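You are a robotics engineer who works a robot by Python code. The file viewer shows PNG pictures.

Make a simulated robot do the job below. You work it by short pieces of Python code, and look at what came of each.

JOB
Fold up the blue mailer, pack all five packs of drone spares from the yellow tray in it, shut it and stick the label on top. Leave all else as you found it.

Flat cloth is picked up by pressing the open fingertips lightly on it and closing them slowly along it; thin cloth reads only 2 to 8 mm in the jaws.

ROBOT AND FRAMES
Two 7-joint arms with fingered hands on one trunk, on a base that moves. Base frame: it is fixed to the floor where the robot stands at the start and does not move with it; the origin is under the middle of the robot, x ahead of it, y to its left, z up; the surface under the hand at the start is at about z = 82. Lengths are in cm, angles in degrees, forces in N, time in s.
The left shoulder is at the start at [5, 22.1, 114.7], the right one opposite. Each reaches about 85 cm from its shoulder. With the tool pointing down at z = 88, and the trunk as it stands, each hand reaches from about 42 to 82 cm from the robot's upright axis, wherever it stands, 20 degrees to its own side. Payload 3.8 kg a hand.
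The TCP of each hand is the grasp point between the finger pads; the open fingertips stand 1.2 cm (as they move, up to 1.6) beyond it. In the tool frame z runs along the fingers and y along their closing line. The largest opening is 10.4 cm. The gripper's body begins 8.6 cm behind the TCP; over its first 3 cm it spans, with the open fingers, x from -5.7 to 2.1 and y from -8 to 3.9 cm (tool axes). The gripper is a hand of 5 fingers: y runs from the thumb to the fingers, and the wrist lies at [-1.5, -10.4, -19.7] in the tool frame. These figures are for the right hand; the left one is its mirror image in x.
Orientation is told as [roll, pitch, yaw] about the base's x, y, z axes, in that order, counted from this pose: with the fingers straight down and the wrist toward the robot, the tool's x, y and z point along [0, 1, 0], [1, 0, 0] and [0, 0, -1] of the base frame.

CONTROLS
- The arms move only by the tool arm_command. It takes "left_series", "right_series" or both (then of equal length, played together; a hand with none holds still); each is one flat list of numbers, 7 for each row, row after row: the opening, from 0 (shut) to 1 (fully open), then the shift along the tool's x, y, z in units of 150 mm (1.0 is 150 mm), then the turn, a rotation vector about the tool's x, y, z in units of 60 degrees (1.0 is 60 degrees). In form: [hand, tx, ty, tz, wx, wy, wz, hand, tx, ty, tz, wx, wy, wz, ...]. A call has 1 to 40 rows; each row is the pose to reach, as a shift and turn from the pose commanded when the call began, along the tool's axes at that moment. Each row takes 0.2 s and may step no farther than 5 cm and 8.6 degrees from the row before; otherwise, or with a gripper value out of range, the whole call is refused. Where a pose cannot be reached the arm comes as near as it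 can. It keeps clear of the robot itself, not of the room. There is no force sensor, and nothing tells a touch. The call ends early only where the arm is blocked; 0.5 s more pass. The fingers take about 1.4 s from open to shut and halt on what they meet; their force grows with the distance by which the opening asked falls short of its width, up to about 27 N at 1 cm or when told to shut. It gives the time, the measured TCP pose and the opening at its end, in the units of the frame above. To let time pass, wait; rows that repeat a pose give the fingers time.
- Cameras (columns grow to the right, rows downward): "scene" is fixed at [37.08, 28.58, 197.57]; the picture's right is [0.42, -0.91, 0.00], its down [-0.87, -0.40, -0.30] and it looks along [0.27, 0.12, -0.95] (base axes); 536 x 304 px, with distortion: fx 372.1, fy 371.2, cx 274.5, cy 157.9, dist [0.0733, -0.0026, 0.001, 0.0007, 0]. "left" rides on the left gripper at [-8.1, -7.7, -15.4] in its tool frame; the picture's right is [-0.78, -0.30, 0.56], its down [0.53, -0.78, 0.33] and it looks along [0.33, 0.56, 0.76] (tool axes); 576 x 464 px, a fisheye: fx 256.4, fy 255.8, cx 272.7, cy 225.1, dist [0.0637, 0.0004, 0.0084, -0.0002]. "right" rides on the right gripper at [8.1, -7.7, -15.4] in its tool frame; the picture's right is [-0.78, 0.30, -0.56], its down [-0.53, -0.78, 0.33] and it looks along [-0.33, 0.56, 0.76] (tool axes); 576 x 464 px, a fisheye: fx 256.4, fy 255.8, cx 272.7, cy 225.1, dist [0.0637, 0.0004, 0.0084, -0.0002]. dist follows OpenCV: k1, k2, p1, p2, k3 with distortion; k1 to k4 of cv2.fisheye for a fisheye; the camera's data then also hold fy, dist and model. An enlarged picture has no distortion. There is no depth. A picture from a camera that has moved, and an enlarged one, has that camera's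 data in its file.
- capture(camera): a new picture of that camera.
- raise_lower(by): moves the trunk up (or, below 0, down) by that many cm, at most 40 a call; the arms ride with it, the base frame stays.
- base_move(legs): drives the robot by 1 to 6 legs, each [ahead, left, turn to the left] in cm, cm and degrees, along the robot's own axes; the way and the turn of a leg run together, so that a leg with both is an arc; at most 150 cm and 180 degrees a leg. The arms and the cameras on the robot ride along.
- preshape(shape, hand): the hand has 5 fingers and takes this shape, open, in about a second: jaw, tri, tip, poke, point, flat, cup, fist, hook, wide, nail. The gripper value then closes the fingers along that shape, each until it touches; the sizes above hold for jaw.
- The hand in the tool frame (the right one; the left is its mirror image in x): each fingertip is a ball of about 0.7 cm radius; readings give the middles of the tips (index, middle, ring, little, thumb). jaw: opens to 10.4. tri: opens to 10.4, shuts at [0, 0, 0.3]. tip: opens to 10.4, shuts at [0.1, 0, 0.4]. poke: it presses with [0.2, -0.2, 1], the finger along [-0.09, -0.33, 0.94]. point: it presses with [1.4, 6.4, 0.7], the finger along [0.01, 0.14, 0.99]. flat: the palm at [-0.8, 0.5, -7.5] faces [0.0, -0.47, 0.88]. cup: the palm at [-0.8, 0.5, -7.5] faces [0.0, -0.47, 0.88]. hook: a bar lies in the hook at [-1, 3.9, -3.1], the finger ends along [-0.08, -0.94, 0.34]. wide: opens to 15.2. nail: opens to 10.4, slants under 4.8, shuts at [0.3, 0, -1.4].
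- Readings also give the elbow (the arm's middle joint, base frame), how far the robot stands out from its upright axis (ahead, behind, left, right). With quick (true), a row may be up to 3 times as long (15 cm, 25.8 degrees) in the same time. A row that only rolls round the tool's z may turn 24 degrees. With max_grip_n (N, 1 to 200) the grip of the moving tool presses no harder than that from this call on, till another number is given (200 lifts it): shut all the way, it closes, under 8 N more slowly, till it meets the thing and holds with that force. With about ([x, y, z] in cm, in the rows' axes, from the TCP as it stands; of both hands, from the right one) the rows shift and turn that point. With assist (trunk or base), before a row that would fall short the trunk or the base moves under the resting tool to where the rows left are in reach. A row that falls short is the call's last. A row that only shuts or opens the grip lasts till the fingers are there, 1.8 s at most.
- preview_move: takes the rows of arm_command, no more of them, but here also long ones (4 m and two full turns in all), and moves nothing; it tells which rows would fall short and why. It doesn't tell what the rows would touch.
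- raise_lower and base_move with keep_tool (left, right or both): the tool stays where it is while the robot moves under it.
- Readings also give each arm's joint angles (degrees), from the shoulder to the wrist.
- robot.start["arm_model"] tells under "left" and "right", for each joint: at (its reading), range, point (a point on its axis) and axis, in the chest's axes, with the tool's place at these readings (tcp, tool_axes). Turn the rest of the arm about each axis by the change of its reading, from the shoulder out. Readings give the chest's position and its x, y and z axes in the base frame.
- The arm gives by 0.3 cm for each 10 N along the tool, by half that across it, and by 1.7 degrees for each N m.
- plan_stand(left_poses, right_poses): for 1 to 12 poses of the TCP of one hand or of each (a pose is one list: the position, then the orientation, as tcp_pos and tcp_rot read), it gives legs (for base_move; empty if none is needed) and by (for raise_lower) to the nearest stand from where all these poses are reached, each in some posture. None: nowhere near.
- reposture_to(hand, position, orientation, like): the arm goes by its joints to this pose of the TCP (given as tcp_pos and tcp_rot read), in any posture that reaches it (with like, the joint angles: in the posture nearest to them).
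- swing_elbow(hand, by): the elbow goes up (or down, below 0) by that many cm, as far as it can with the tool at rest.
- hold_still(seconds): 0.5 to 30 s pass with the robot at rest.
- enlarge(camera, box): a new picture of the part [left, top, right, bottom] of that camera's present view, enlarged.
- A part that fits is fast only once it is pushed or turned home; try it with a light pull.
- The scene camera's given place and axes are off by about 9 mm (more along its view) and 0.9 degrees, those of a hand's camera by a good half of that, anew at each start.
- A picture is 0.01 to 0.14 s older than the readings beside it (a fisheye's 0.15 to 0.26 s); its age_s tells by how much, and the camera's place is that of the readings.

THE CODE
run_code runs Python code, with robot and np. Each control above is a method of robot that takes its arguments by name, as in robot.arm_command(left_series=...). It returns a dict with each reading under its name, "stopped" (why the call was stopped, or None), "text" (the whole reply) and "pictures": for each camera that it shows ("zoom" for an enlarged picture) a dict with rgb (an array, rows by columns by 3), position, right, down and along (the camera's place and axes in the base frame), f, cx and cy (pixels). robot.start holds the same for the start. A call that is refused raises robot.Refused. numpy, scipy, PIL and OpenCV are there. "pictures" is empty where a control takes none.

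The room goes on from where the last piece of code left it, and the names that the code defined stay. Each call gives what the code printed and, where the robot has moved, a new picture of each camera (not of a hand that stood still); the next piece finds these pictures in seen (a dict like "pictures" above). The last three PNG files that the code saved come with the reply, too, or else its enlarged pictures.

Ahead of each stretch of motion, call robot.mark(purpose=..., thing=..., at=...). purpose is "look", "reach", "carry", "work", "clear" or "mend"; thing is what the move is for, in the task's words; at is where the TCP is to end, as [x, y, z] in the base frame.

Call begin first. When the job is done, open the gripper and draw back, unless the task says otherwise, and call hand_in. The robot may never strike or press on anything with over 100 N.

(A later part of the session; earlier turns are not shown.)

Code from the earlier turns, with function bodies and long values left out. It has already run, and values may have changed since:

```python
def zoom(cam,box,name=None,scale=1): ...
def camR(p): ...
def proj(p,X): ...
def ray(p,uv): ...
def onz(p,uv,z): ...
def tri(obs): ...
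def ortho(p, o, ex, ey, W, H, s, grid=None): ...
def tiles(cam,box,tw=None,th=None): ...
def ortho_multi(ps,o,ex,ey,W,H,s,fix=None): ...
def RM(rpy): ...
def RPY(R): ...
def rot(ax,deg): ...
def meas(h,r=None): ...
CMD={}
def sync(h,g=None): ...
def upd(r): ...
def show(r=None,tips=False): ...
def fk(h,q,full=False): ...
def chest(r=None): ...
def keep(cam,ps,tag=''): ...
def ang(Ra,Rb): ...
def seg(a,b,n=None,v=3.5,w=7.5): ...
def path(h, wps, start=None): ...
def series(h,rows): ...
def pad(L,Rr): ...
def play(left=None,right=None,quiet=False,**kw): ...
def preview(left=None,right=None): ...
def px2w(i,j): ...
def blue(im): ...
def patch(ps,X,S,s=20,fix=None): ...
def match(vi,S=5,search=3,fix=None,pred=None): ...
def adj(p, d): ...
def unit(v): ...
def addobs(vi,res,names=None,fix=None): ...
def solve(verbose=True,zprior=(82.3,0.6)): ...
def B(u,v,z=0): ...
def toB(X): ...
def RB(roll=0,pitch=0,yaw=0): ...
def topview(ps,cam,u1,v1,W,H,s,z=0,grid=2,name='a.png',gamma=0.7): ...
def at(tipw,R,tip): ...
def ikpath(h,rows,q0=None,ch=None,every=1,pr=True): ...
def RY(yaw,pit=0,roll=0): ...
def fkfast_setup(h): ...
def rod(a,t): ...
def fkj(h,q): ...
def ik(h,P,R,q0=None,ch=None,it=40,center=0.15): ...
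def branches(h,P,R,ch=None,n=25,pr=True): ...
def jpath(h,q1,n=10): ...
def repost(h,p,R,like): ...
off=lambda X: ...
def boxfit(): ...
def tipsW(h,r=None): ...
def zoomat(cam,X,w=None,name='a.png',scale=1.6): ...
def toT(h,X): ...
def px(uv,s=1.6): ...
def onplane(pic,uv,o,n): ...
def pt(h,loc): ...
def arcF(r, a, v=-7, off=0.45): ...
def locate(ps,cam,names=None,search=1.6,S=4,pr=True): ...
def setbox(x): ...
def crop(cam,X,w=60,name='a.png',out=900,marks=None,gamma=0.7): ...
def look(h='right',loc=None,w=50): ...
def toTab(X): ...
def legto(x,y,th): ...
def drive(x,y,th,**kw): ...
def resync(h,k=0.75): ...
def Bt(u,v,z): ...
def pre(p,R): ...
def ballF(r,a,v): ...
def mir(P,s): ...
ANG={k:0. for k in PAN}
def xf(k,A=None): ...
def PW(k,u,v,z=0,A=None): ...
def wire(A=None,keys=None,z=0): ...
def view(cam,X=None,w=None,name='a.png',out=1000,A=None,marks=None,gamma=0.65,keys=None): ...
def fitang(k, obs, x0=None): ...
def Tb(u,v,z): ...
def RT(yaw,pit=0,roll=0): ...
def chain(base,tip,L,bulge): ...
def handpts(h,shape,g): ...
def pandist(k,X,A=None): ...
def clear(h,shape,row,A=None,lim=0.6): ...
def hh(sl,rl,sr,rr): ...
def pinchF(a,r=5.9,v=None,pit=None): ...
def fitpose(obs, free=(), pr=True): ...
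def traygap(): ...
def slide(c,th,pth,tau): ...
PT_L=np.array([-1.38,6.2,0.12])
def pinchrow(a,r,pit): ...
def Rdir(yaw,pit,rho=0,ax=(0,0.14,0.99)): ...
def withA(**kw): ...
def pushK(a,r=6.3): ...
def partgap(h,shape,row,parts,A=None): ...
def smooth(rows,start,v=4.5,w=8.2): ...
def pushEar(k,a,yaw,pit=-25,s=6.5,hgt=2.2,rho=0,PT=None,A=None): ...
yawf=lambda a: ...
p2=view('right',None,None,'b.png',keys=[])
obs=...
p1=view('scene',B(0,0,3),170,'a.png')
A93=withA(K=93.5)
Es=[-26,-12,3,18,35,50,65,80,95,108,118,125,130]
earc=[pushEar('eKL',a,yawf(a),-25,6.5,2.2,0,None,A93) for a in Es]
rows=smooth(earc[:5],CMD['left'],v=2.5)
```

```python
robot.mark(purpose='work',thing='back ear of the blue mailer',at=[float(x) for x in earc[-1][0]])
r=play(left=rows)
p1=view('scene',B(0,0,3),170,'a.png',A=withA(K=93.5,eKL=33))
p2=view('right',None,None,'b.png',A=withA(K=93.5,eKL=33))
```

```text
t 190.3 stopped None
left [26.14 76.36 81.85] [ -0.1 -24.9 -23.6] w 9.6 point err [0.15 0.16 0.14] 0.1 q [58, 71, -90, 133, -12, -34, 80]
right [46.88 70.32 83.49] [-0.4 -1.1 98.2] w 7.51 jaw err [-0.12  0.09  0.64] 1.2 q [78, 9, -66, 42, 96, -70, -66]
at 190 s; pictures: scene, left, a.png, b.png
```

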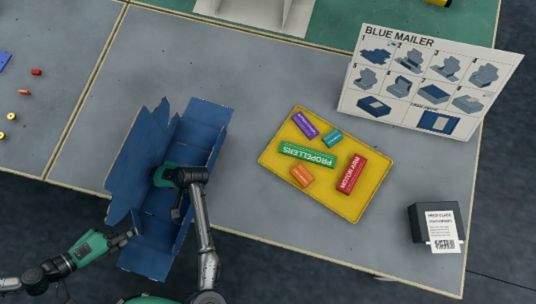

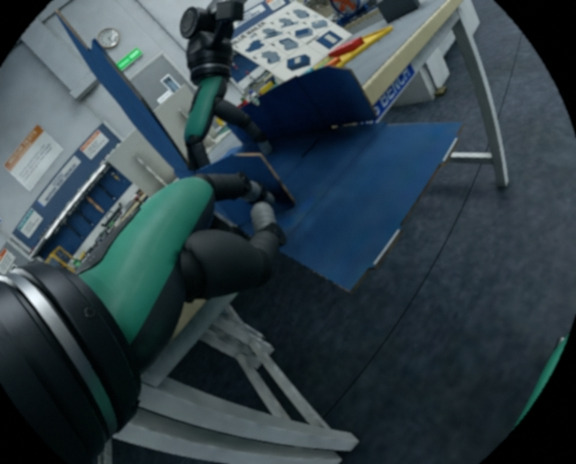

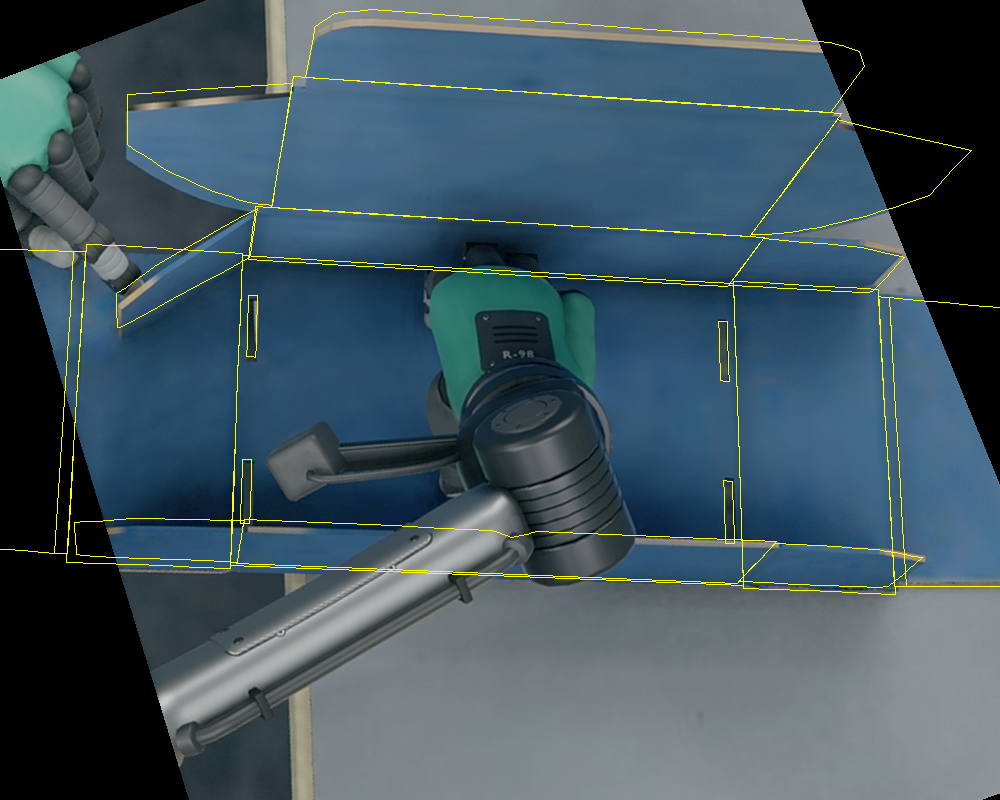

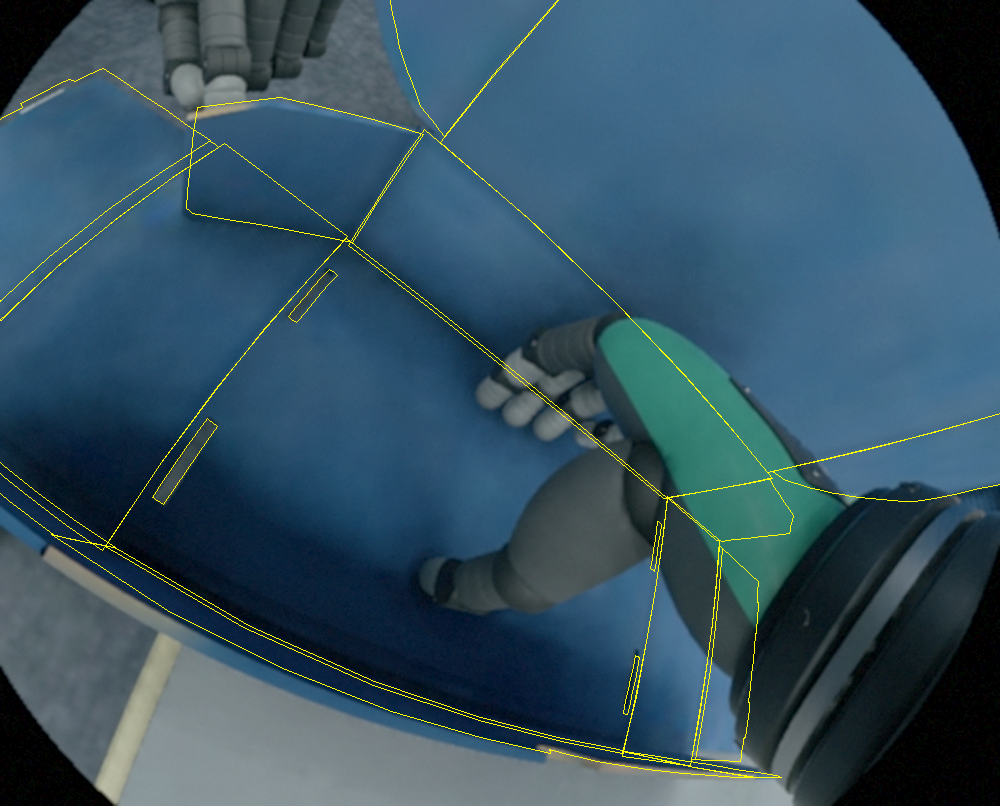

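```python
rows=smooth(earc[5:],CMD['left'],v=2.5)
r=play(left=rows)
p1=view('scene',B(0,0,3),170,'a.png',A=withA(K=93.5,eKL=128))
p2=view('right',None,None,'b.png',A=withA(K=93.5,eKL=128))
```

```text
t 193.2 stopped None
left [34.55 69.67 81.46] [  0.1 -24.6  27.7] w 9.6 point err [ 0.02 -0.06 -0.1 ] 0.5 q [52, 22, -80, 109, -15, -101, 91]
right [46.88 70.33 83.48] [-0.4 -1.1 98.1] w 7.31 jaw err [-0.12  0.1   0.63] 1.2 q [78, 9, -66, 42, 96, -70, -66]
at 193 s; pictures: scene, left, a.png, b.png
```

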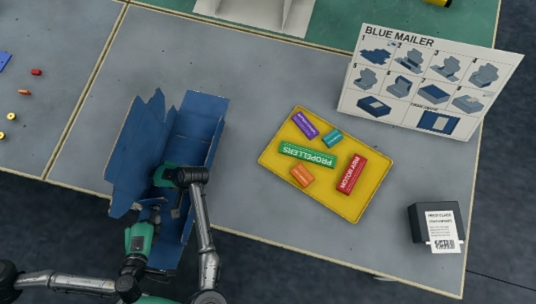

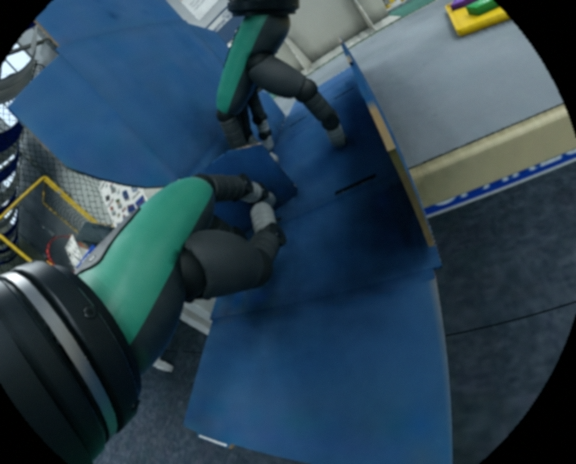

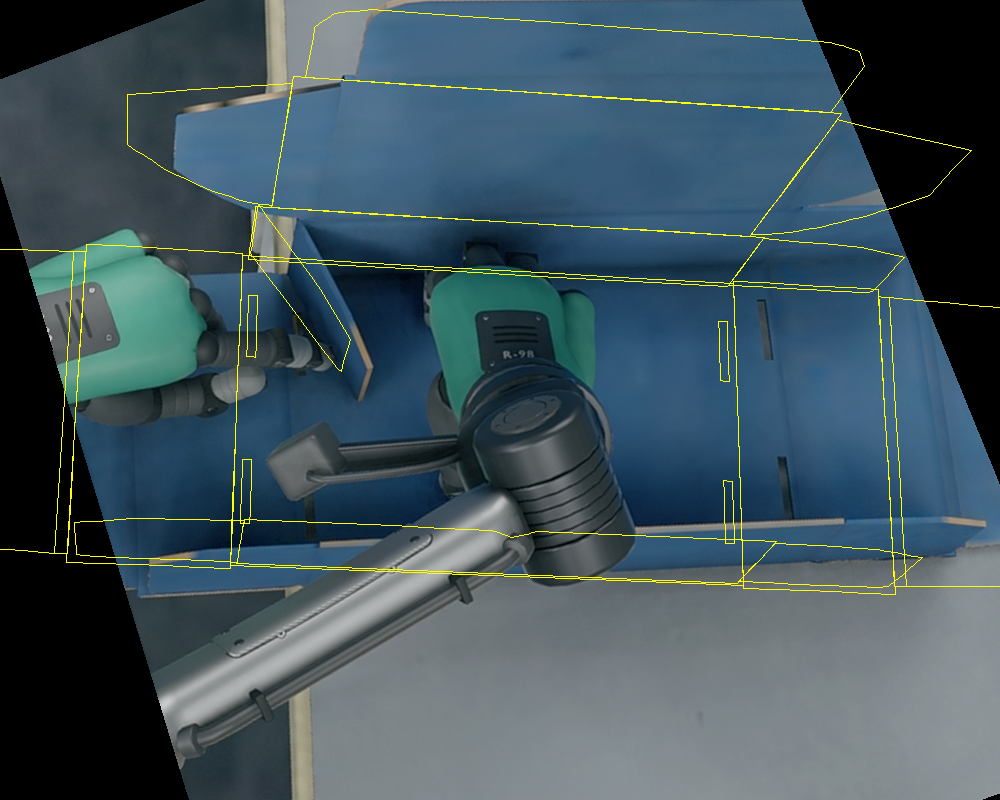

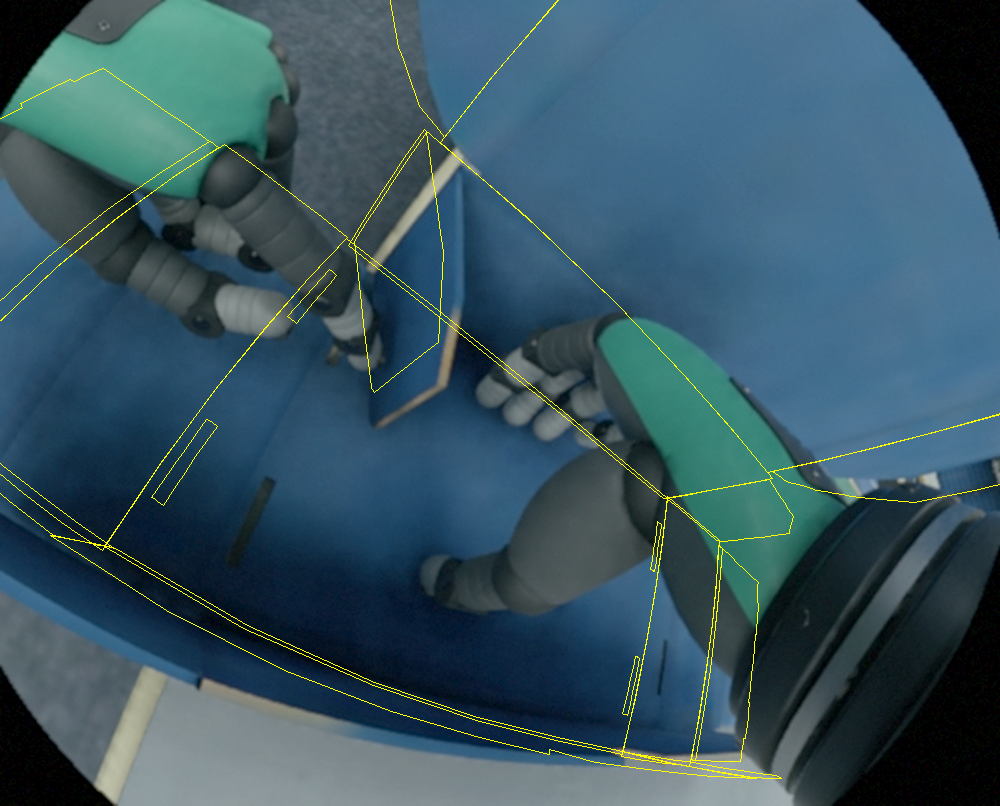

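```python
obs=[(p1,(761,300),'base',(6,-12.17,0)),(p1,(769,360),'base',(2.7,-12.17,0)),(p1,(782,457),'base',(-2.7,-12.17,0)),(p1,(789,519),'base',(-6,-12.17,0)),
(p1,(343,77),'lid',(31.95,11.75,0)),(p1,(371,369),'eKL',(14.2,20.2,0)),(p1,(360,400),'eKL',(8.6,20.1,0)),(p1,(299,218),'K',(15.95,12.5,0)),(p1,(843,522),'F',(-15.9,-12.5,-0.28)),(p1,(319,544),'F',(-15.9,12.5,-0.14)),
(p2,(269,479),'base',(-2.7,12.17,0)),(p2,(231,563),'base',(-6,12.17,0)),(p2,(331,364),'base',(2.7,12.17,0)),(p2,(445,386),'eKL',(14.2,20.2,0)),(p2,(378,425),'eKL',(8.6,20.1,0)),(p2,(462,153),'K',(15.95,12.5,0))]
ANG['eKL']=105
fitpose(obs,free=('K','lid','eKL','F'))
print(ANG)
p1=view('scene',B(0,0,3),170,'a.png')
p2=view('right',None,None,'b.png')
p3=view('left',None,None,'c.png')
print(np.round(toB(meas('right')[0]),2),np.round(pt('left',PT_L),2), np.round(toB(tipsW('right')),1))
print(clear('left','point',list(meas('left'))+[1.0],lim=1.5))
print(clear('right','jaw',list(meas('right'))+[0.7],lim=1.0))
```

```text
fit [  0.43  -2.57   4.76  91.96   0.04 113.35  88.27] res [-1. -2. -2. -3. -2. -1. -2. -1. -1.  0. -3. -6. -4. -4. -2. -1. -1.  2. -3. -2.  1.  1. -2.  3.  1.  0.  2. -1. -1.  2.  1. 16.] tab [ 13.19 -12.58   0.27] 91.18022730162913
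{'base': 0.0, 'F': np.float64(88.26640003945863), 'K': np.float64(91.95987015647215), 'lid': np.float64(0.039356586737443314), 'tuck': 0.0, 'eFL': 0.0, 'eKL': np.float64(113.35131780700816), 'SL': 0.0, 'PL': 0.0, 'IL': 0.0, 'DL': 0, 'sbL': 0.0, 'sfL': 0.0, 'eFR': 0.0, 'eKR': 0.0, 'SR': 0.0, 'PR': 0.0, 'IR': 0.0, 'DR': 0.0, 'sbR': 0.0, 'sfR': 0.0}
[0.95 4.9  1.13] [ 2.94 11.3   1.58] [[ 5.4  5.3  0.8]
 [ 5.4  3.6  0.8]
 [ 5.2  1.9  1.2]
 [ 5.1  0.5  2.6]
 [-3.3  5.1  0.8]]
base:idxT 0.8 eKL:idx2 0.7 eKL:idx3 0.4 eKL:idxT 0.1 SL:idxT 1.4 SL:th2 0.9 SL:th3 1.0 table:idxT 1.1
base:idx3 1.0 base:idxT 0.2 base:mid3 0.9 base:midT 0.1 base:ringT 0.5 base:thT 0.1 K:idx1 0.8 K:idx2 0.8 K:idx3 0.9 K:mid1 0.6 K:mid2 0.6 K:mid3 0.7 table:idxT 0.4 table:midT 0.4 table:ringT 0.8 table:thT 0.4
at 193 s; pictures: a.png, b.png, c.png
```

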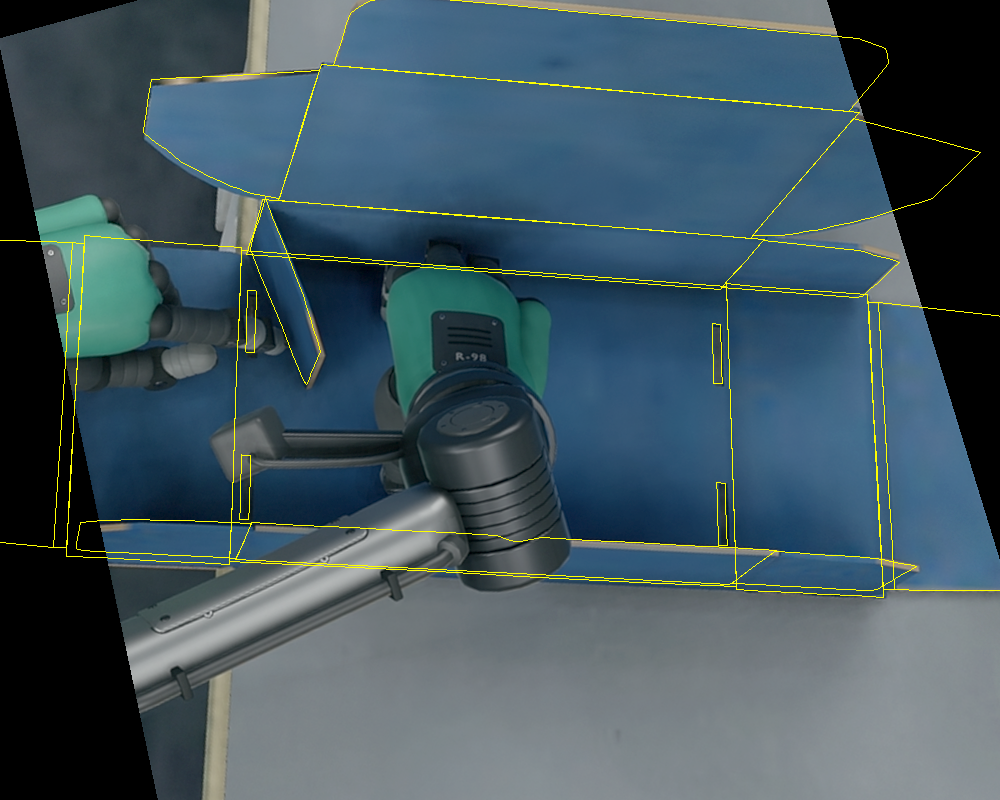

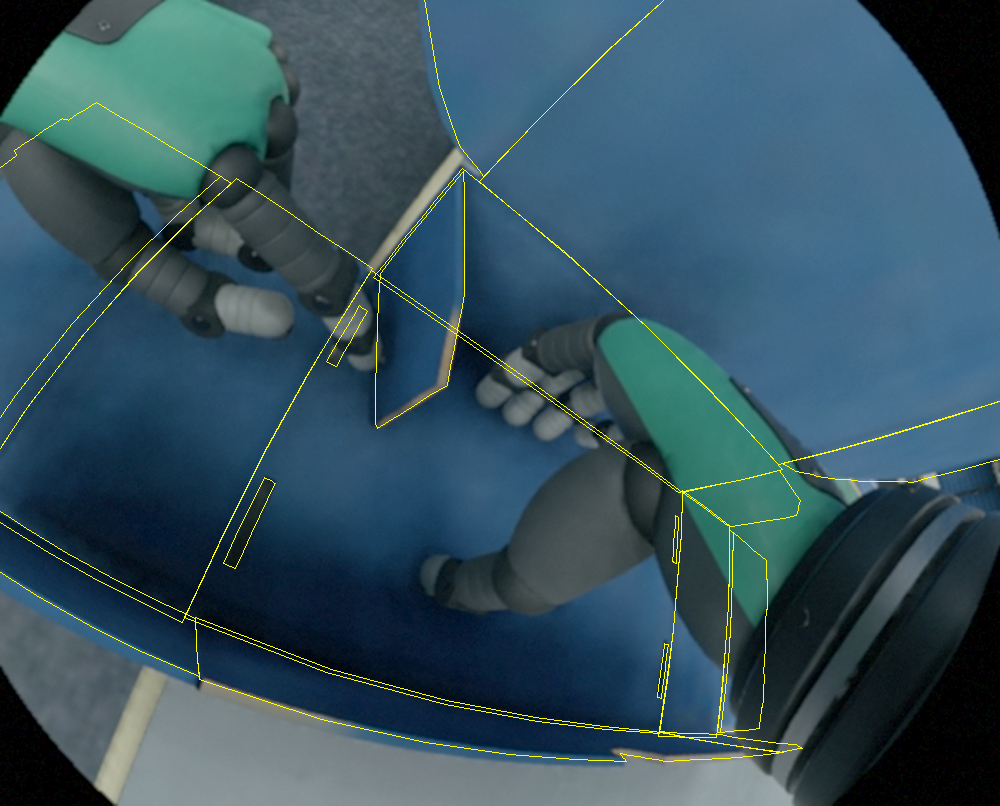

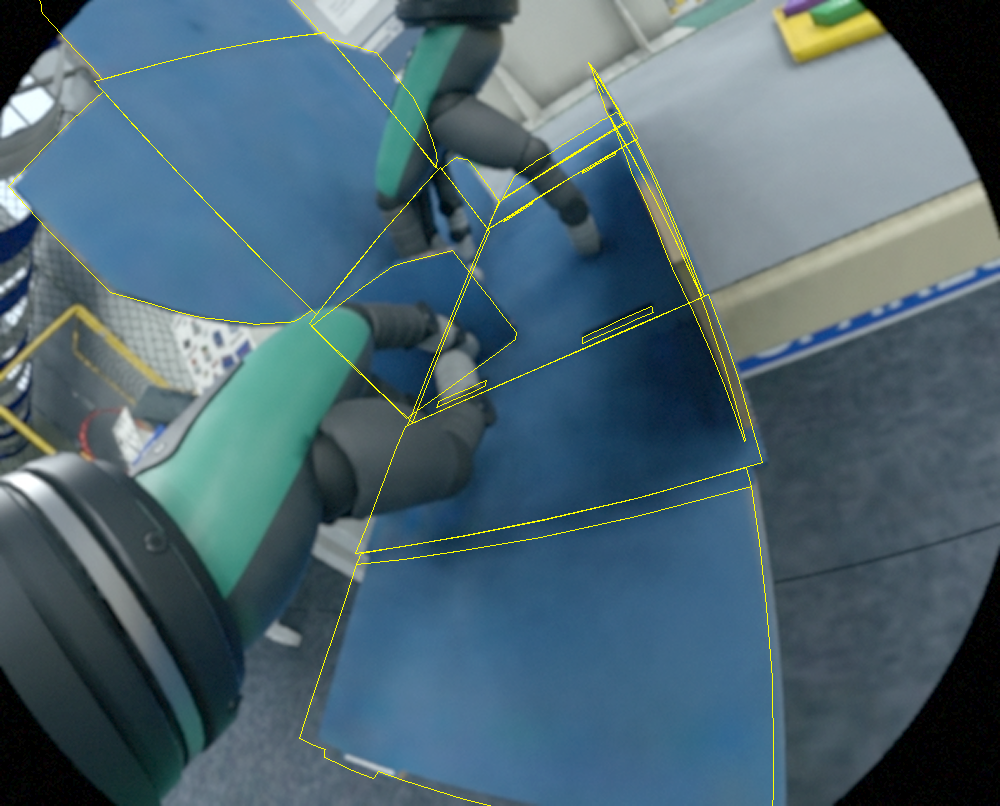

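```python
ANG['F']=89.0
RH=list(meas('right'))+[0.7]
def PR_(tip,yaw,pit,rho=0): 
    R_=Rdir(yaw,pit,rho); return [at(B(*tip),R_,PT_L),R_,1.0]
fin=[pushEar('eKL',a,y,-25,6.3,2.1) for a,y in((118,-72),(125,-71),(131,-70))]
for r_ in fin: print(np.round(toB(r_[0]+r_[1]@PT_L),1),clear('left','point',r_,withA(eKL=131),0.6),hh('point',r_,'jaw',RH))
A1=withA(eKL=86)
q0=ikpath('left',fin)
for a in (0,45,90,130):
  for yaw in (-70,-85,-100,-115):
    for pit in (-10,-25):
        r_=pushEar('eFL',a,yaw,pit,6.5,1.6,A=A1); q,e=ik('left',r_[0],r_[1],q0)
        w=toTab(r_[0]+r_[1]@[1.5,-10.4,-19.7])
        print(a,yaw,pit,'e%.1f'%e,np.round(q).astype(int).tolist(),'wr',np.round(w-[-53,-12.5,0]),clear('left','point',r_,withA(eKL=86,eFL=a),0.4),'|',hh('point',r_,'jaw',RH))
```

```text
[ 2.1 10.3  1.8]  4.5 idxT/idxT
[2.4 9.6 1.8]  3.8 idxT/idxT
[2.8 9.  1.8] eKL:idx2 0.5 eKL:idx3 0.2 eKL:idxT 0.0 3.1 idxT/idxT
left max err 0.00 end q [22, 3, -49, 102, -45, -85, 65] elbow [-3.12 82.83 86.82]
0 -70 -10 e0.0 [19, -16, -57, 98, -46, -101, 63] wr [ 28. -14.  18.] eFL:idx1 -0.3 eFL:idx2 -0.3 eFL:idx3 -0.3 eFL:idxT -0.0 | 9.1 palm/cam
0 -70 -25 e0.0 [15, -13, -61, 94, -62, -93, 71] wr [ 25. -15.  13.] eFL:idx2 -0.1 eFL:idx3 -0.1 eFL:idxT -0.0 | 10.7 idx1/cam
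0 -85 -10 e0.0 [18, -7, -55, 109, -37, -94, 51] wr [27. -9. 18.] eFL:idx1 -0.7 eFL:idx2 -0.6 eFL:idx3 -0.4 eFL:idxT -0.0 | 8.9 palm/cam
0 -85 -25 e0.0 [13, -2, -61, 107, -53, -82, 61] wr [24. -9. 13.] eFL:idx1 0.3 eFL:idx2 -0.4 eFL:idx3 -0.4 eFL:idxT -0.0 | 10.6 idx1/cam
0 -100 -10 e0.0 [20, 3, -53, 117, -21, -87, 42] wr [28. -4. 18.] eFL:idx1 -1.0 eFL:idx2 -1.0 eFL:idx3 -0.5 eFL:idxT -0.0 | 8.5 palm/cam
0 -100 -25 e0.0 [14, 10, -59, 116, -38, -71, 53] wr [25. -3. 13.] eFL:idx1 0.0 eFL:idx2 -0.7 eFL:idx3 -0.6 eFL:idxT -0.0 | 10.5 idx1/cam
0 -115 -10 e0.0 [24, 14, -51, 120, -3, -79, 33] wr [30.  1. 18.] eFL:idx1 -0.8 eFL:idx2 -0.9 eFL:idx3 -0.5 eFL:idxT -0.0 | 8.0 palm/cam
0 -115 -25 e0.0 [18, 21, -56, 121, -19, -59, 44] wr [27.  3. 13.] eFL:idx1 -0.0 eFL:idx2 -0.7 eFL:idx3 -0.7 eFL:idxT -0.0 | 10.2 mid1/cam
45 -70 -10 e0.0 [16, -11, -51, 106, -46, -99, 57] wr [29. -9. 18.] eFL:idx2 -0.0 eFL:idx3 -0.0 eFL:idxT 0.0 | 8.1 palm/cam
45 -70 -25 e0.0 [11, -7, -57, 102, -61, -89, 66] wr [ 26. -10.  13.] eFL:idx3 0.2 eFL:idxT 0.0 | 10.0 idx1/cam
45 -85 -10 e0.0 [15, -1, -50, 116, -34, -92, 47] wr [29. -4. 18.] eFL:idx1 0.4 eFL:idx2 -0.1 eFL:idx3 -0.1 eFL:idxT 0.0 | 8.5 palm/cam
45 -85 -25 e0.0 [10, 5, -56, 114, -49, -79, 58] wr [25. -4. 13.] eFL:idx2 0.3 eFL:idx3 0.1 eFL:idxT -0.0 | 10.3 idx1/cam
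45 -100 -10 e0.0 [18, 10, -47, 122, -16, -85, 38] wr [29.  1. 18.] eFL:idx1 0.1 eFL:idx2 -0.2 eFL:idx3 -0.2 eFL:idxT -0.0 | 8.7 palm/cam
45 -100 -25 e0.0 [13, 17, -53, 122, -32, -68, 51] wr [26.  2. 13.] eFL:idx2 0.1 eFL:idx3 0.0 eFL:idxT -0.0 | 10.4 idx1/cam
45 -115 -10 e0.0 [23, 21, -46, 124, 4, -76, 31] wr [32.  6. 18.] eFL:idx1 -0.3 eFL:idx2 -0.3 eFL:idx3 -0.3 eFL:idxT -0.0 | 8.8 palm/cam
45 -115 -25 e0.0 [17, 30, -51, 125, -12, -55, 43] wr [28.  7. 13.] eFL:idx2 -0.1 eFL:idx3 -0.1 eFL:idxT -0.0 | 10.5 idx1/cam
90 -70 -10 e0.0 [22, -7, -47, 104, -38, -97, 57] wr [33. -6. 18.] eFL:idx2 0.2 eFL:idx3 0.1 eFL:idxT 0.0 | 6.4 palm/cam
90 -70 -25 e0.0 [17, -4, -53, 101, -54, -87, 66] wr [30. -8. 13.] eFL:idx3 0.3 eFL:idxT 0.0 | 7.0 idxT/th2
90 -85 -10 e0.0 [21, 2, -45, 113, -25, -90, 46] wr [33. -1. 18.] eFL:idx2 0.2 eFL:idx3 0.1 eFL:idxT 0.0 | 6.8 idx2/th1
90 -85 -25 e0.0 [16, 8, -51, 112, -41, -77, 57] wr [29. -2. 13.] eFL:idx3 0.3 eFL:idxT 0.0 | 7.0 idxT/th2
90 -100 -10 e0.0 [23, 13, -43, 118, -8, -82, 38] wr [34.  4. 18.] eFL:idx2 0.1 eFL:idx3 0.1 eFL:idxT 0.0 | 6.8 idx2/th1
90 -100 -25 e0.0 [17, 20, -49, 119, -24, -65, 50] wr [30.  4. 13.] eFL:idx3 0.3 eFL:idxT 0.0 | 7.0 idxT/th2
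90 -115 -10 e0.0 [27, 24, -42, 119, 12, -72, 28] wr [36.  9. 18.] eFL:idx2 -0.0 eFL:idx3 -0.0 eFL:idxT 0.0 DL:palm 0.4 | 6.7 idx2/th1
90 -115 -25 e0.0 [21, 32, -47, 120, -4, -51, 41] wr [33. 10. 13.] eFL:idx3 0.2 eFL:idxT 0.0 | 6.9 idxT/th2
130 -70 -10 e0.0 [33, -6, -48, 95, -30, -96, 61] wr [38. -7. 18.] eFL:idx2 0.3 eFL:idx3 0.2 eFL:idxT 0.0 | 2.5 idx2/th2
130 -70 -25 e0.0 [27, -5, -53, 93, -47, -87, 69] wr [34. -9. 13.] eFL:idx3 0.3 eFL:idxT 0.0 | 2.5 idxT/th3
130 -85 -10 e0.0 [30, 2, -46, 104, -19, -88, 50] wr [37. -2. 18.] eFL:idx2 0.3 eFL:idx3 0.2 eFL:idxT 0.0 eKL:mid1 -0.0 eKL:mid2 0.1 eKL:ring1 -0.0 eKL:ring2 0.1 | 2.4 idx2/th2
130 -85 -25 e0.0 [24, 6, -51, 104, -36, -75, 59] wr [34. -3. 13.] eFL:idx3 0.3 eFL:idxT 0.0 | 2.5 idxT/th3
130 -100 -10 e0.0 [31, 12, -44, 109, -4, -79, 39] wr [38.  3. 18.] eFL:idx2 0.3 eFL:idx3 0.2 eFL:idxT 0.0 eKL:lit1 -0.7 eKL:lit2 -0.6 eKL:mid1 -0.9 eKL:mid2 -0.8 eKL:ring1 -1.0 eKL:ring2 -0.8 | 2.4 idx2/th2
130 -100 -25 e0.0 [24, 17, -48, 111, -20, -63, 50] wr [35.  4. 13.] eFL:idx3 0.3 eFL:idxT 0.0 eKL:lit1 0.3 eKL:lit2 0.4 eKL:mid1 -0.6 eKL:mid2 -0.5 eKL:ring1 -0.2 eKL:ring2 -0.1 | 2.5 idxT/th3
130 -115 -10 e0.0 [34, 21, -43, 109, 15, -70, 26] wr [40.  8. 18.] eFL:idx2 0.2 eFL:idx3 0.1 eFL:idxT 0.0 eKL:lit1 0.2 eKL:lit2 -0.7 eKL:lit3 -0.2 eKL:mid1 -0.0 eKL:mid2 -0.8 eKL:mid3 0.4 eKL:ring1 0.1 eKL:ring2 -0.9 eKL:ring3 0.2 DL:palm -0.8 DL:wrist -0.5 | 2.3 idx2/th2
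130 -115 -25 e0.0 [28, 28, -47, 111, 0, -49, 38] wr [37.  9. 13.] eFL:idx3 0.3 eFL:idxT 0.0 eKL:idx1 0.0 eKL:lit1 -1.1 eKL:lit2 -0.7 eKL:mid1 -1.1 eKL:mid2 -0.6 eKL:palm -0.6 eKL:ring1 -1.0 eKL:ring2 -0.6 DL:palm 0.3 | 2.5 idxT/th3
at 193 s; pictures: none, as the robot has not moved
```

```python
way=[PR_((1.9,11.5,1.9),-70,-25),PR_((1.3,14.5,2.2),-70,-25),PR_((-0.8,18,2.5),-69,-26),PR_((-4,21,2.5),-68,-27),PR_((-7,22.3,2.2),-66,-29),PR_((-9.5,21.9,1.9),-65,-30),PR_((-9.9,19.4,1.6),-64,-30)]
for r_ in way: print(clear('left','point',r_,withA(eKL=86),0.5))
rows=smooth(fin,CMD['left'],v=1.5)+[fin[-1]]+smooth(way,fin[-1],v=4)
rr=seg(CMD['right'],[CMD['right'][0]-[0,0,0.2],CMD['right'][1],CMD['right'][2]],n=1)
r=preview(left=rows)
if 'every row' in r['text']:
    robot.mark(purpose='work',thing='back ear of the blue mailer',at=[float(x) for x in fin[-1][0]])
    n1=len(smooth(fin,CMD['left'],v=1.5))+1
    r=play(rows,rr)
    p1=view('scene',B(0,0,3),170,'a.png',A=withA(eKL=86))
    p2=view('right',None,None,'b.png',A=withA(eKL=86))
```

```text
eKL:idx1 -0.1 eKL:idx2 -0.8 eKL:idx3 -0.4






every row is in reach
left fingertips at the last pose, as now bent (base frame): [[34.7, 56.9, 84.0], [26.1, 53.5, 85.5], [24.9, 54.5, 86.0], [24.0, 55.3, 86.3], [31.7, 54.3, 84.7]]
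t 196.3 stopped None
left [29.53 54.69 80.77] [  0.2 -29.9  36.6] w 0.0 point err [ 0.05 -0.14 -0.18] 0.2 q [38, -12, -81, 83, -40, -113, 90]
right [46.97 70.4  83.53] [-0.3 -0.8 98.3] w 7.4 jaw err [-0.03  0.17  0.88] 0.9 q [78, 9, -67, 42, 96, -70, -66]
at 196 s; pictures: scene, left, a.png, b.png
```

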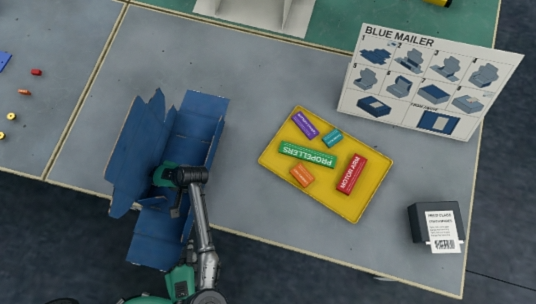

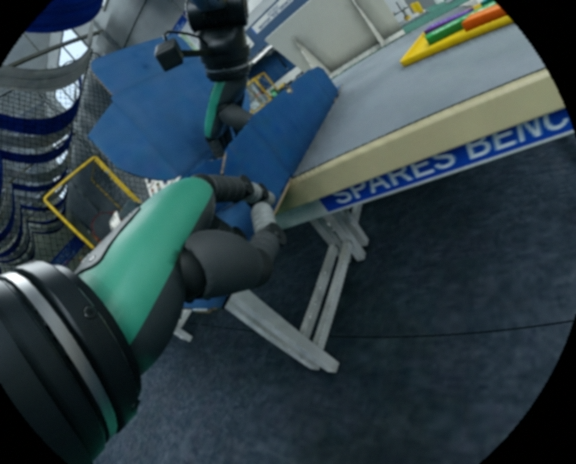

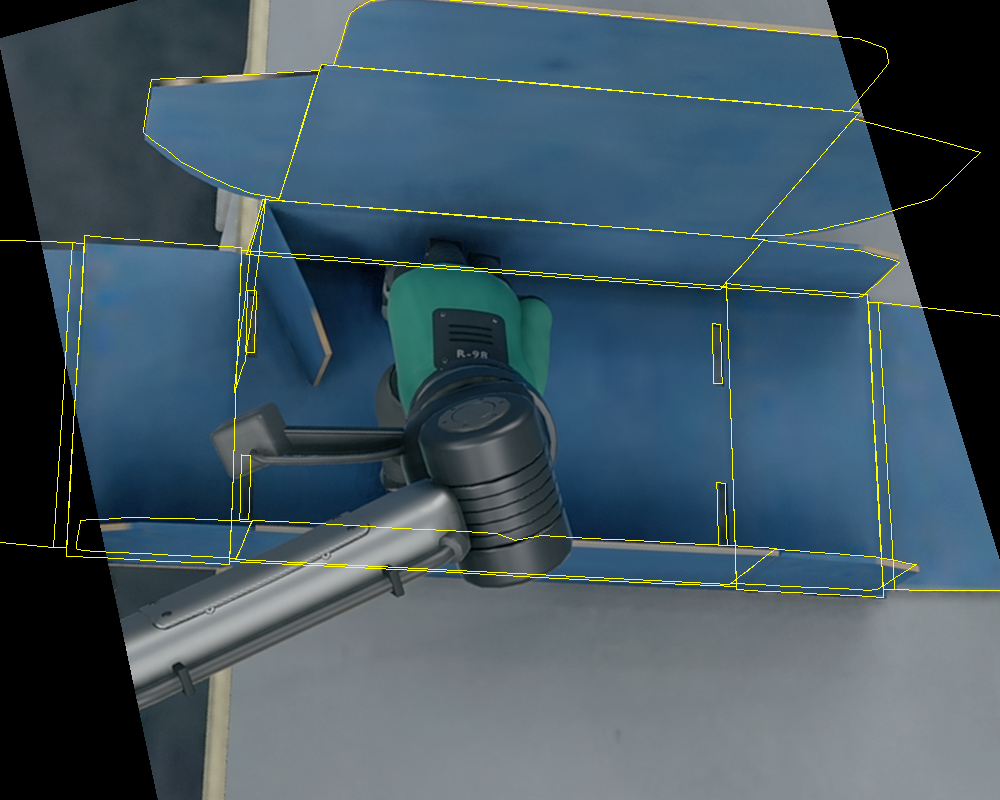

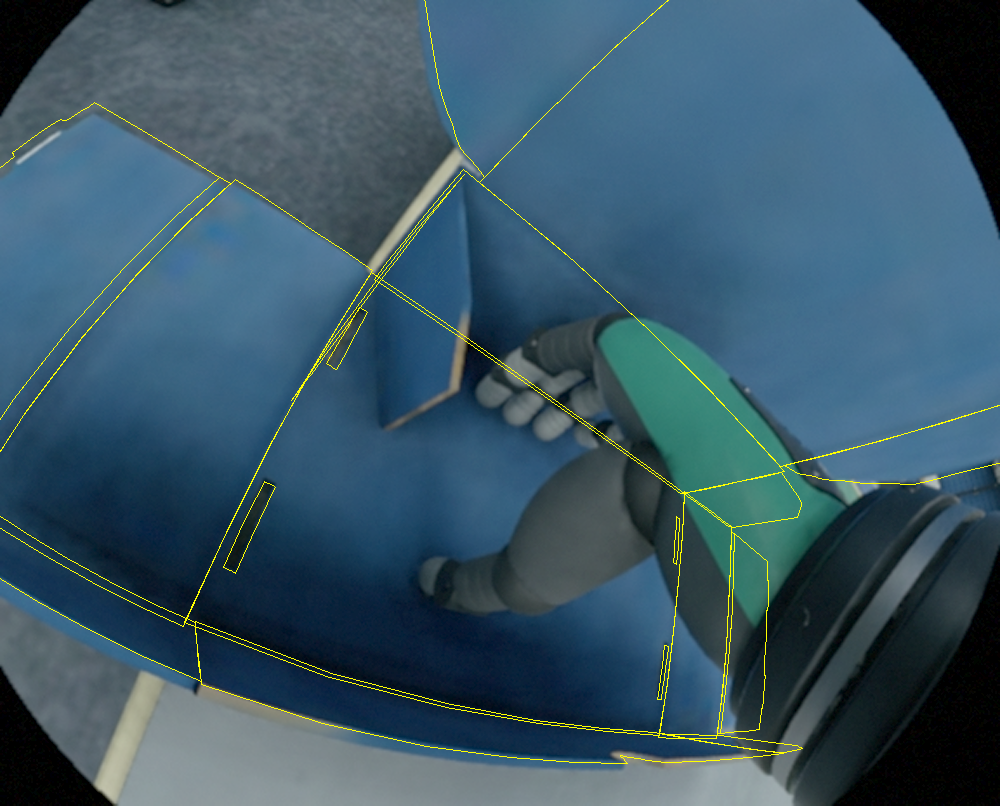

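```python
ANG['eKL']=fitang('eKL',[(p1,(329,354),(14.2,20.2,-.14)),(p1,(316,386),(8.6,20.1,-.14)),(p2,(456,390),(14.2,20.2,-.14)),(p2,(386,429),(8.6,20.1,-.14))])
Es=[0,15,30,45,60,75,90,102,110,114]
farc=[pushEar('eFL',a,np.interp(a,[0,45],[-64,-70]),np.interp(a,[0,45],[-30,-25]),6.5,1.7) for a in Es]
back=[pushEar('eFL',a,-70,-25,6.5,1.9) for a in (95,72)]
for a,r_ in zip(Es,farc): print(a,np.round(toB(r_[0]+r_[1]@PT_L),1),clear('left','point',r_,withA(eFL=a),0.4))
rows=smooth(farc,CMD['left'],v=2.5)+[farc[-1]]+smooth(back,farc[-1],v=3)
r=preview(left=rows)
if 'every row' in r['text']:
    robot.mark(purpose='work',thing='front ear of the blue mailer',at=[float(x) for x in farc[-1][0]])
    r=play(rows)
    p1=view('scene',B(0,0,3),170,'a.png',A=withA(eFL=80))
    p2=view('right',None,None,'b.png',A=withA(eFL=80))
    p3=view('left',None,None,'c.png',A=withA(eFL=80))
```

```text
eKL [117.08] res [-2. -5. -4. -5.  2.  1. -1.  2.]
0 [-9.  19.   1.5] eFL:idx2 0.0 eFL:idx3 0.0 eFL:idxT -0.0
15 [-7.3 19.   1.6] eFL:idx2 0.2 eFL:idx3 0.1 eFL:idxT -0.0
30 [-5.7 18.5  1.6] eFL:idx2 0.4 eFL:idx3 0.2 eFL:idxT -0.0
45 [-4.2 17.7  1.6] eFL:idx3 0.2 eFL:idxT 0.0
60 [-3.  16.5  1.7] eFL:idx3 0.3 eFL:idxT 0.0
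75 [-2.1 15.   1.7] eFL:idx3 0.3 eFL:idxT 0.0
90 [-1.7 13.3  1.7] eFL:idx3 0.3 eFL:idxT 0.0
102 [-1.6 12.   1.7] eFL:idx3 0.3 eFL:idxT 0.0
110 [-1.8 11.1  1.7] eFL:idx3 0.3 eFL:idxT 0.0
114 [-1.9 10.6  1.7] eFL:idx3 0.3 eFL:idxT 0.0
every row is in reach
left fingertips at the last pose, as now bent (base frame): [[37.4, 65.2, 84.3], [28.5, 62.8, 86.5], [27.5, 63.9, 87.0], [26.7, 64.8, 87.3], [34.1, 62.9, 85.3]]
t 199.3 stopped None
left [31.74 63.52 81.47] [  0.  -25.   30.7] w 9.61 point err [ 0.06 -0.   -0.23] 0.0 q [40, 8, -75, 103, -30, -106, 84]
right [46.95 70.37 83.54] [-0.3 -0.9 98.1] w 7.41 jaw err [-0.05  0.14  0.89] 1.0 q [78, 9, -66, 42, 96, -70, -66]
at 199 s; pictures: scene, left, a.png, b.png, c.png
```

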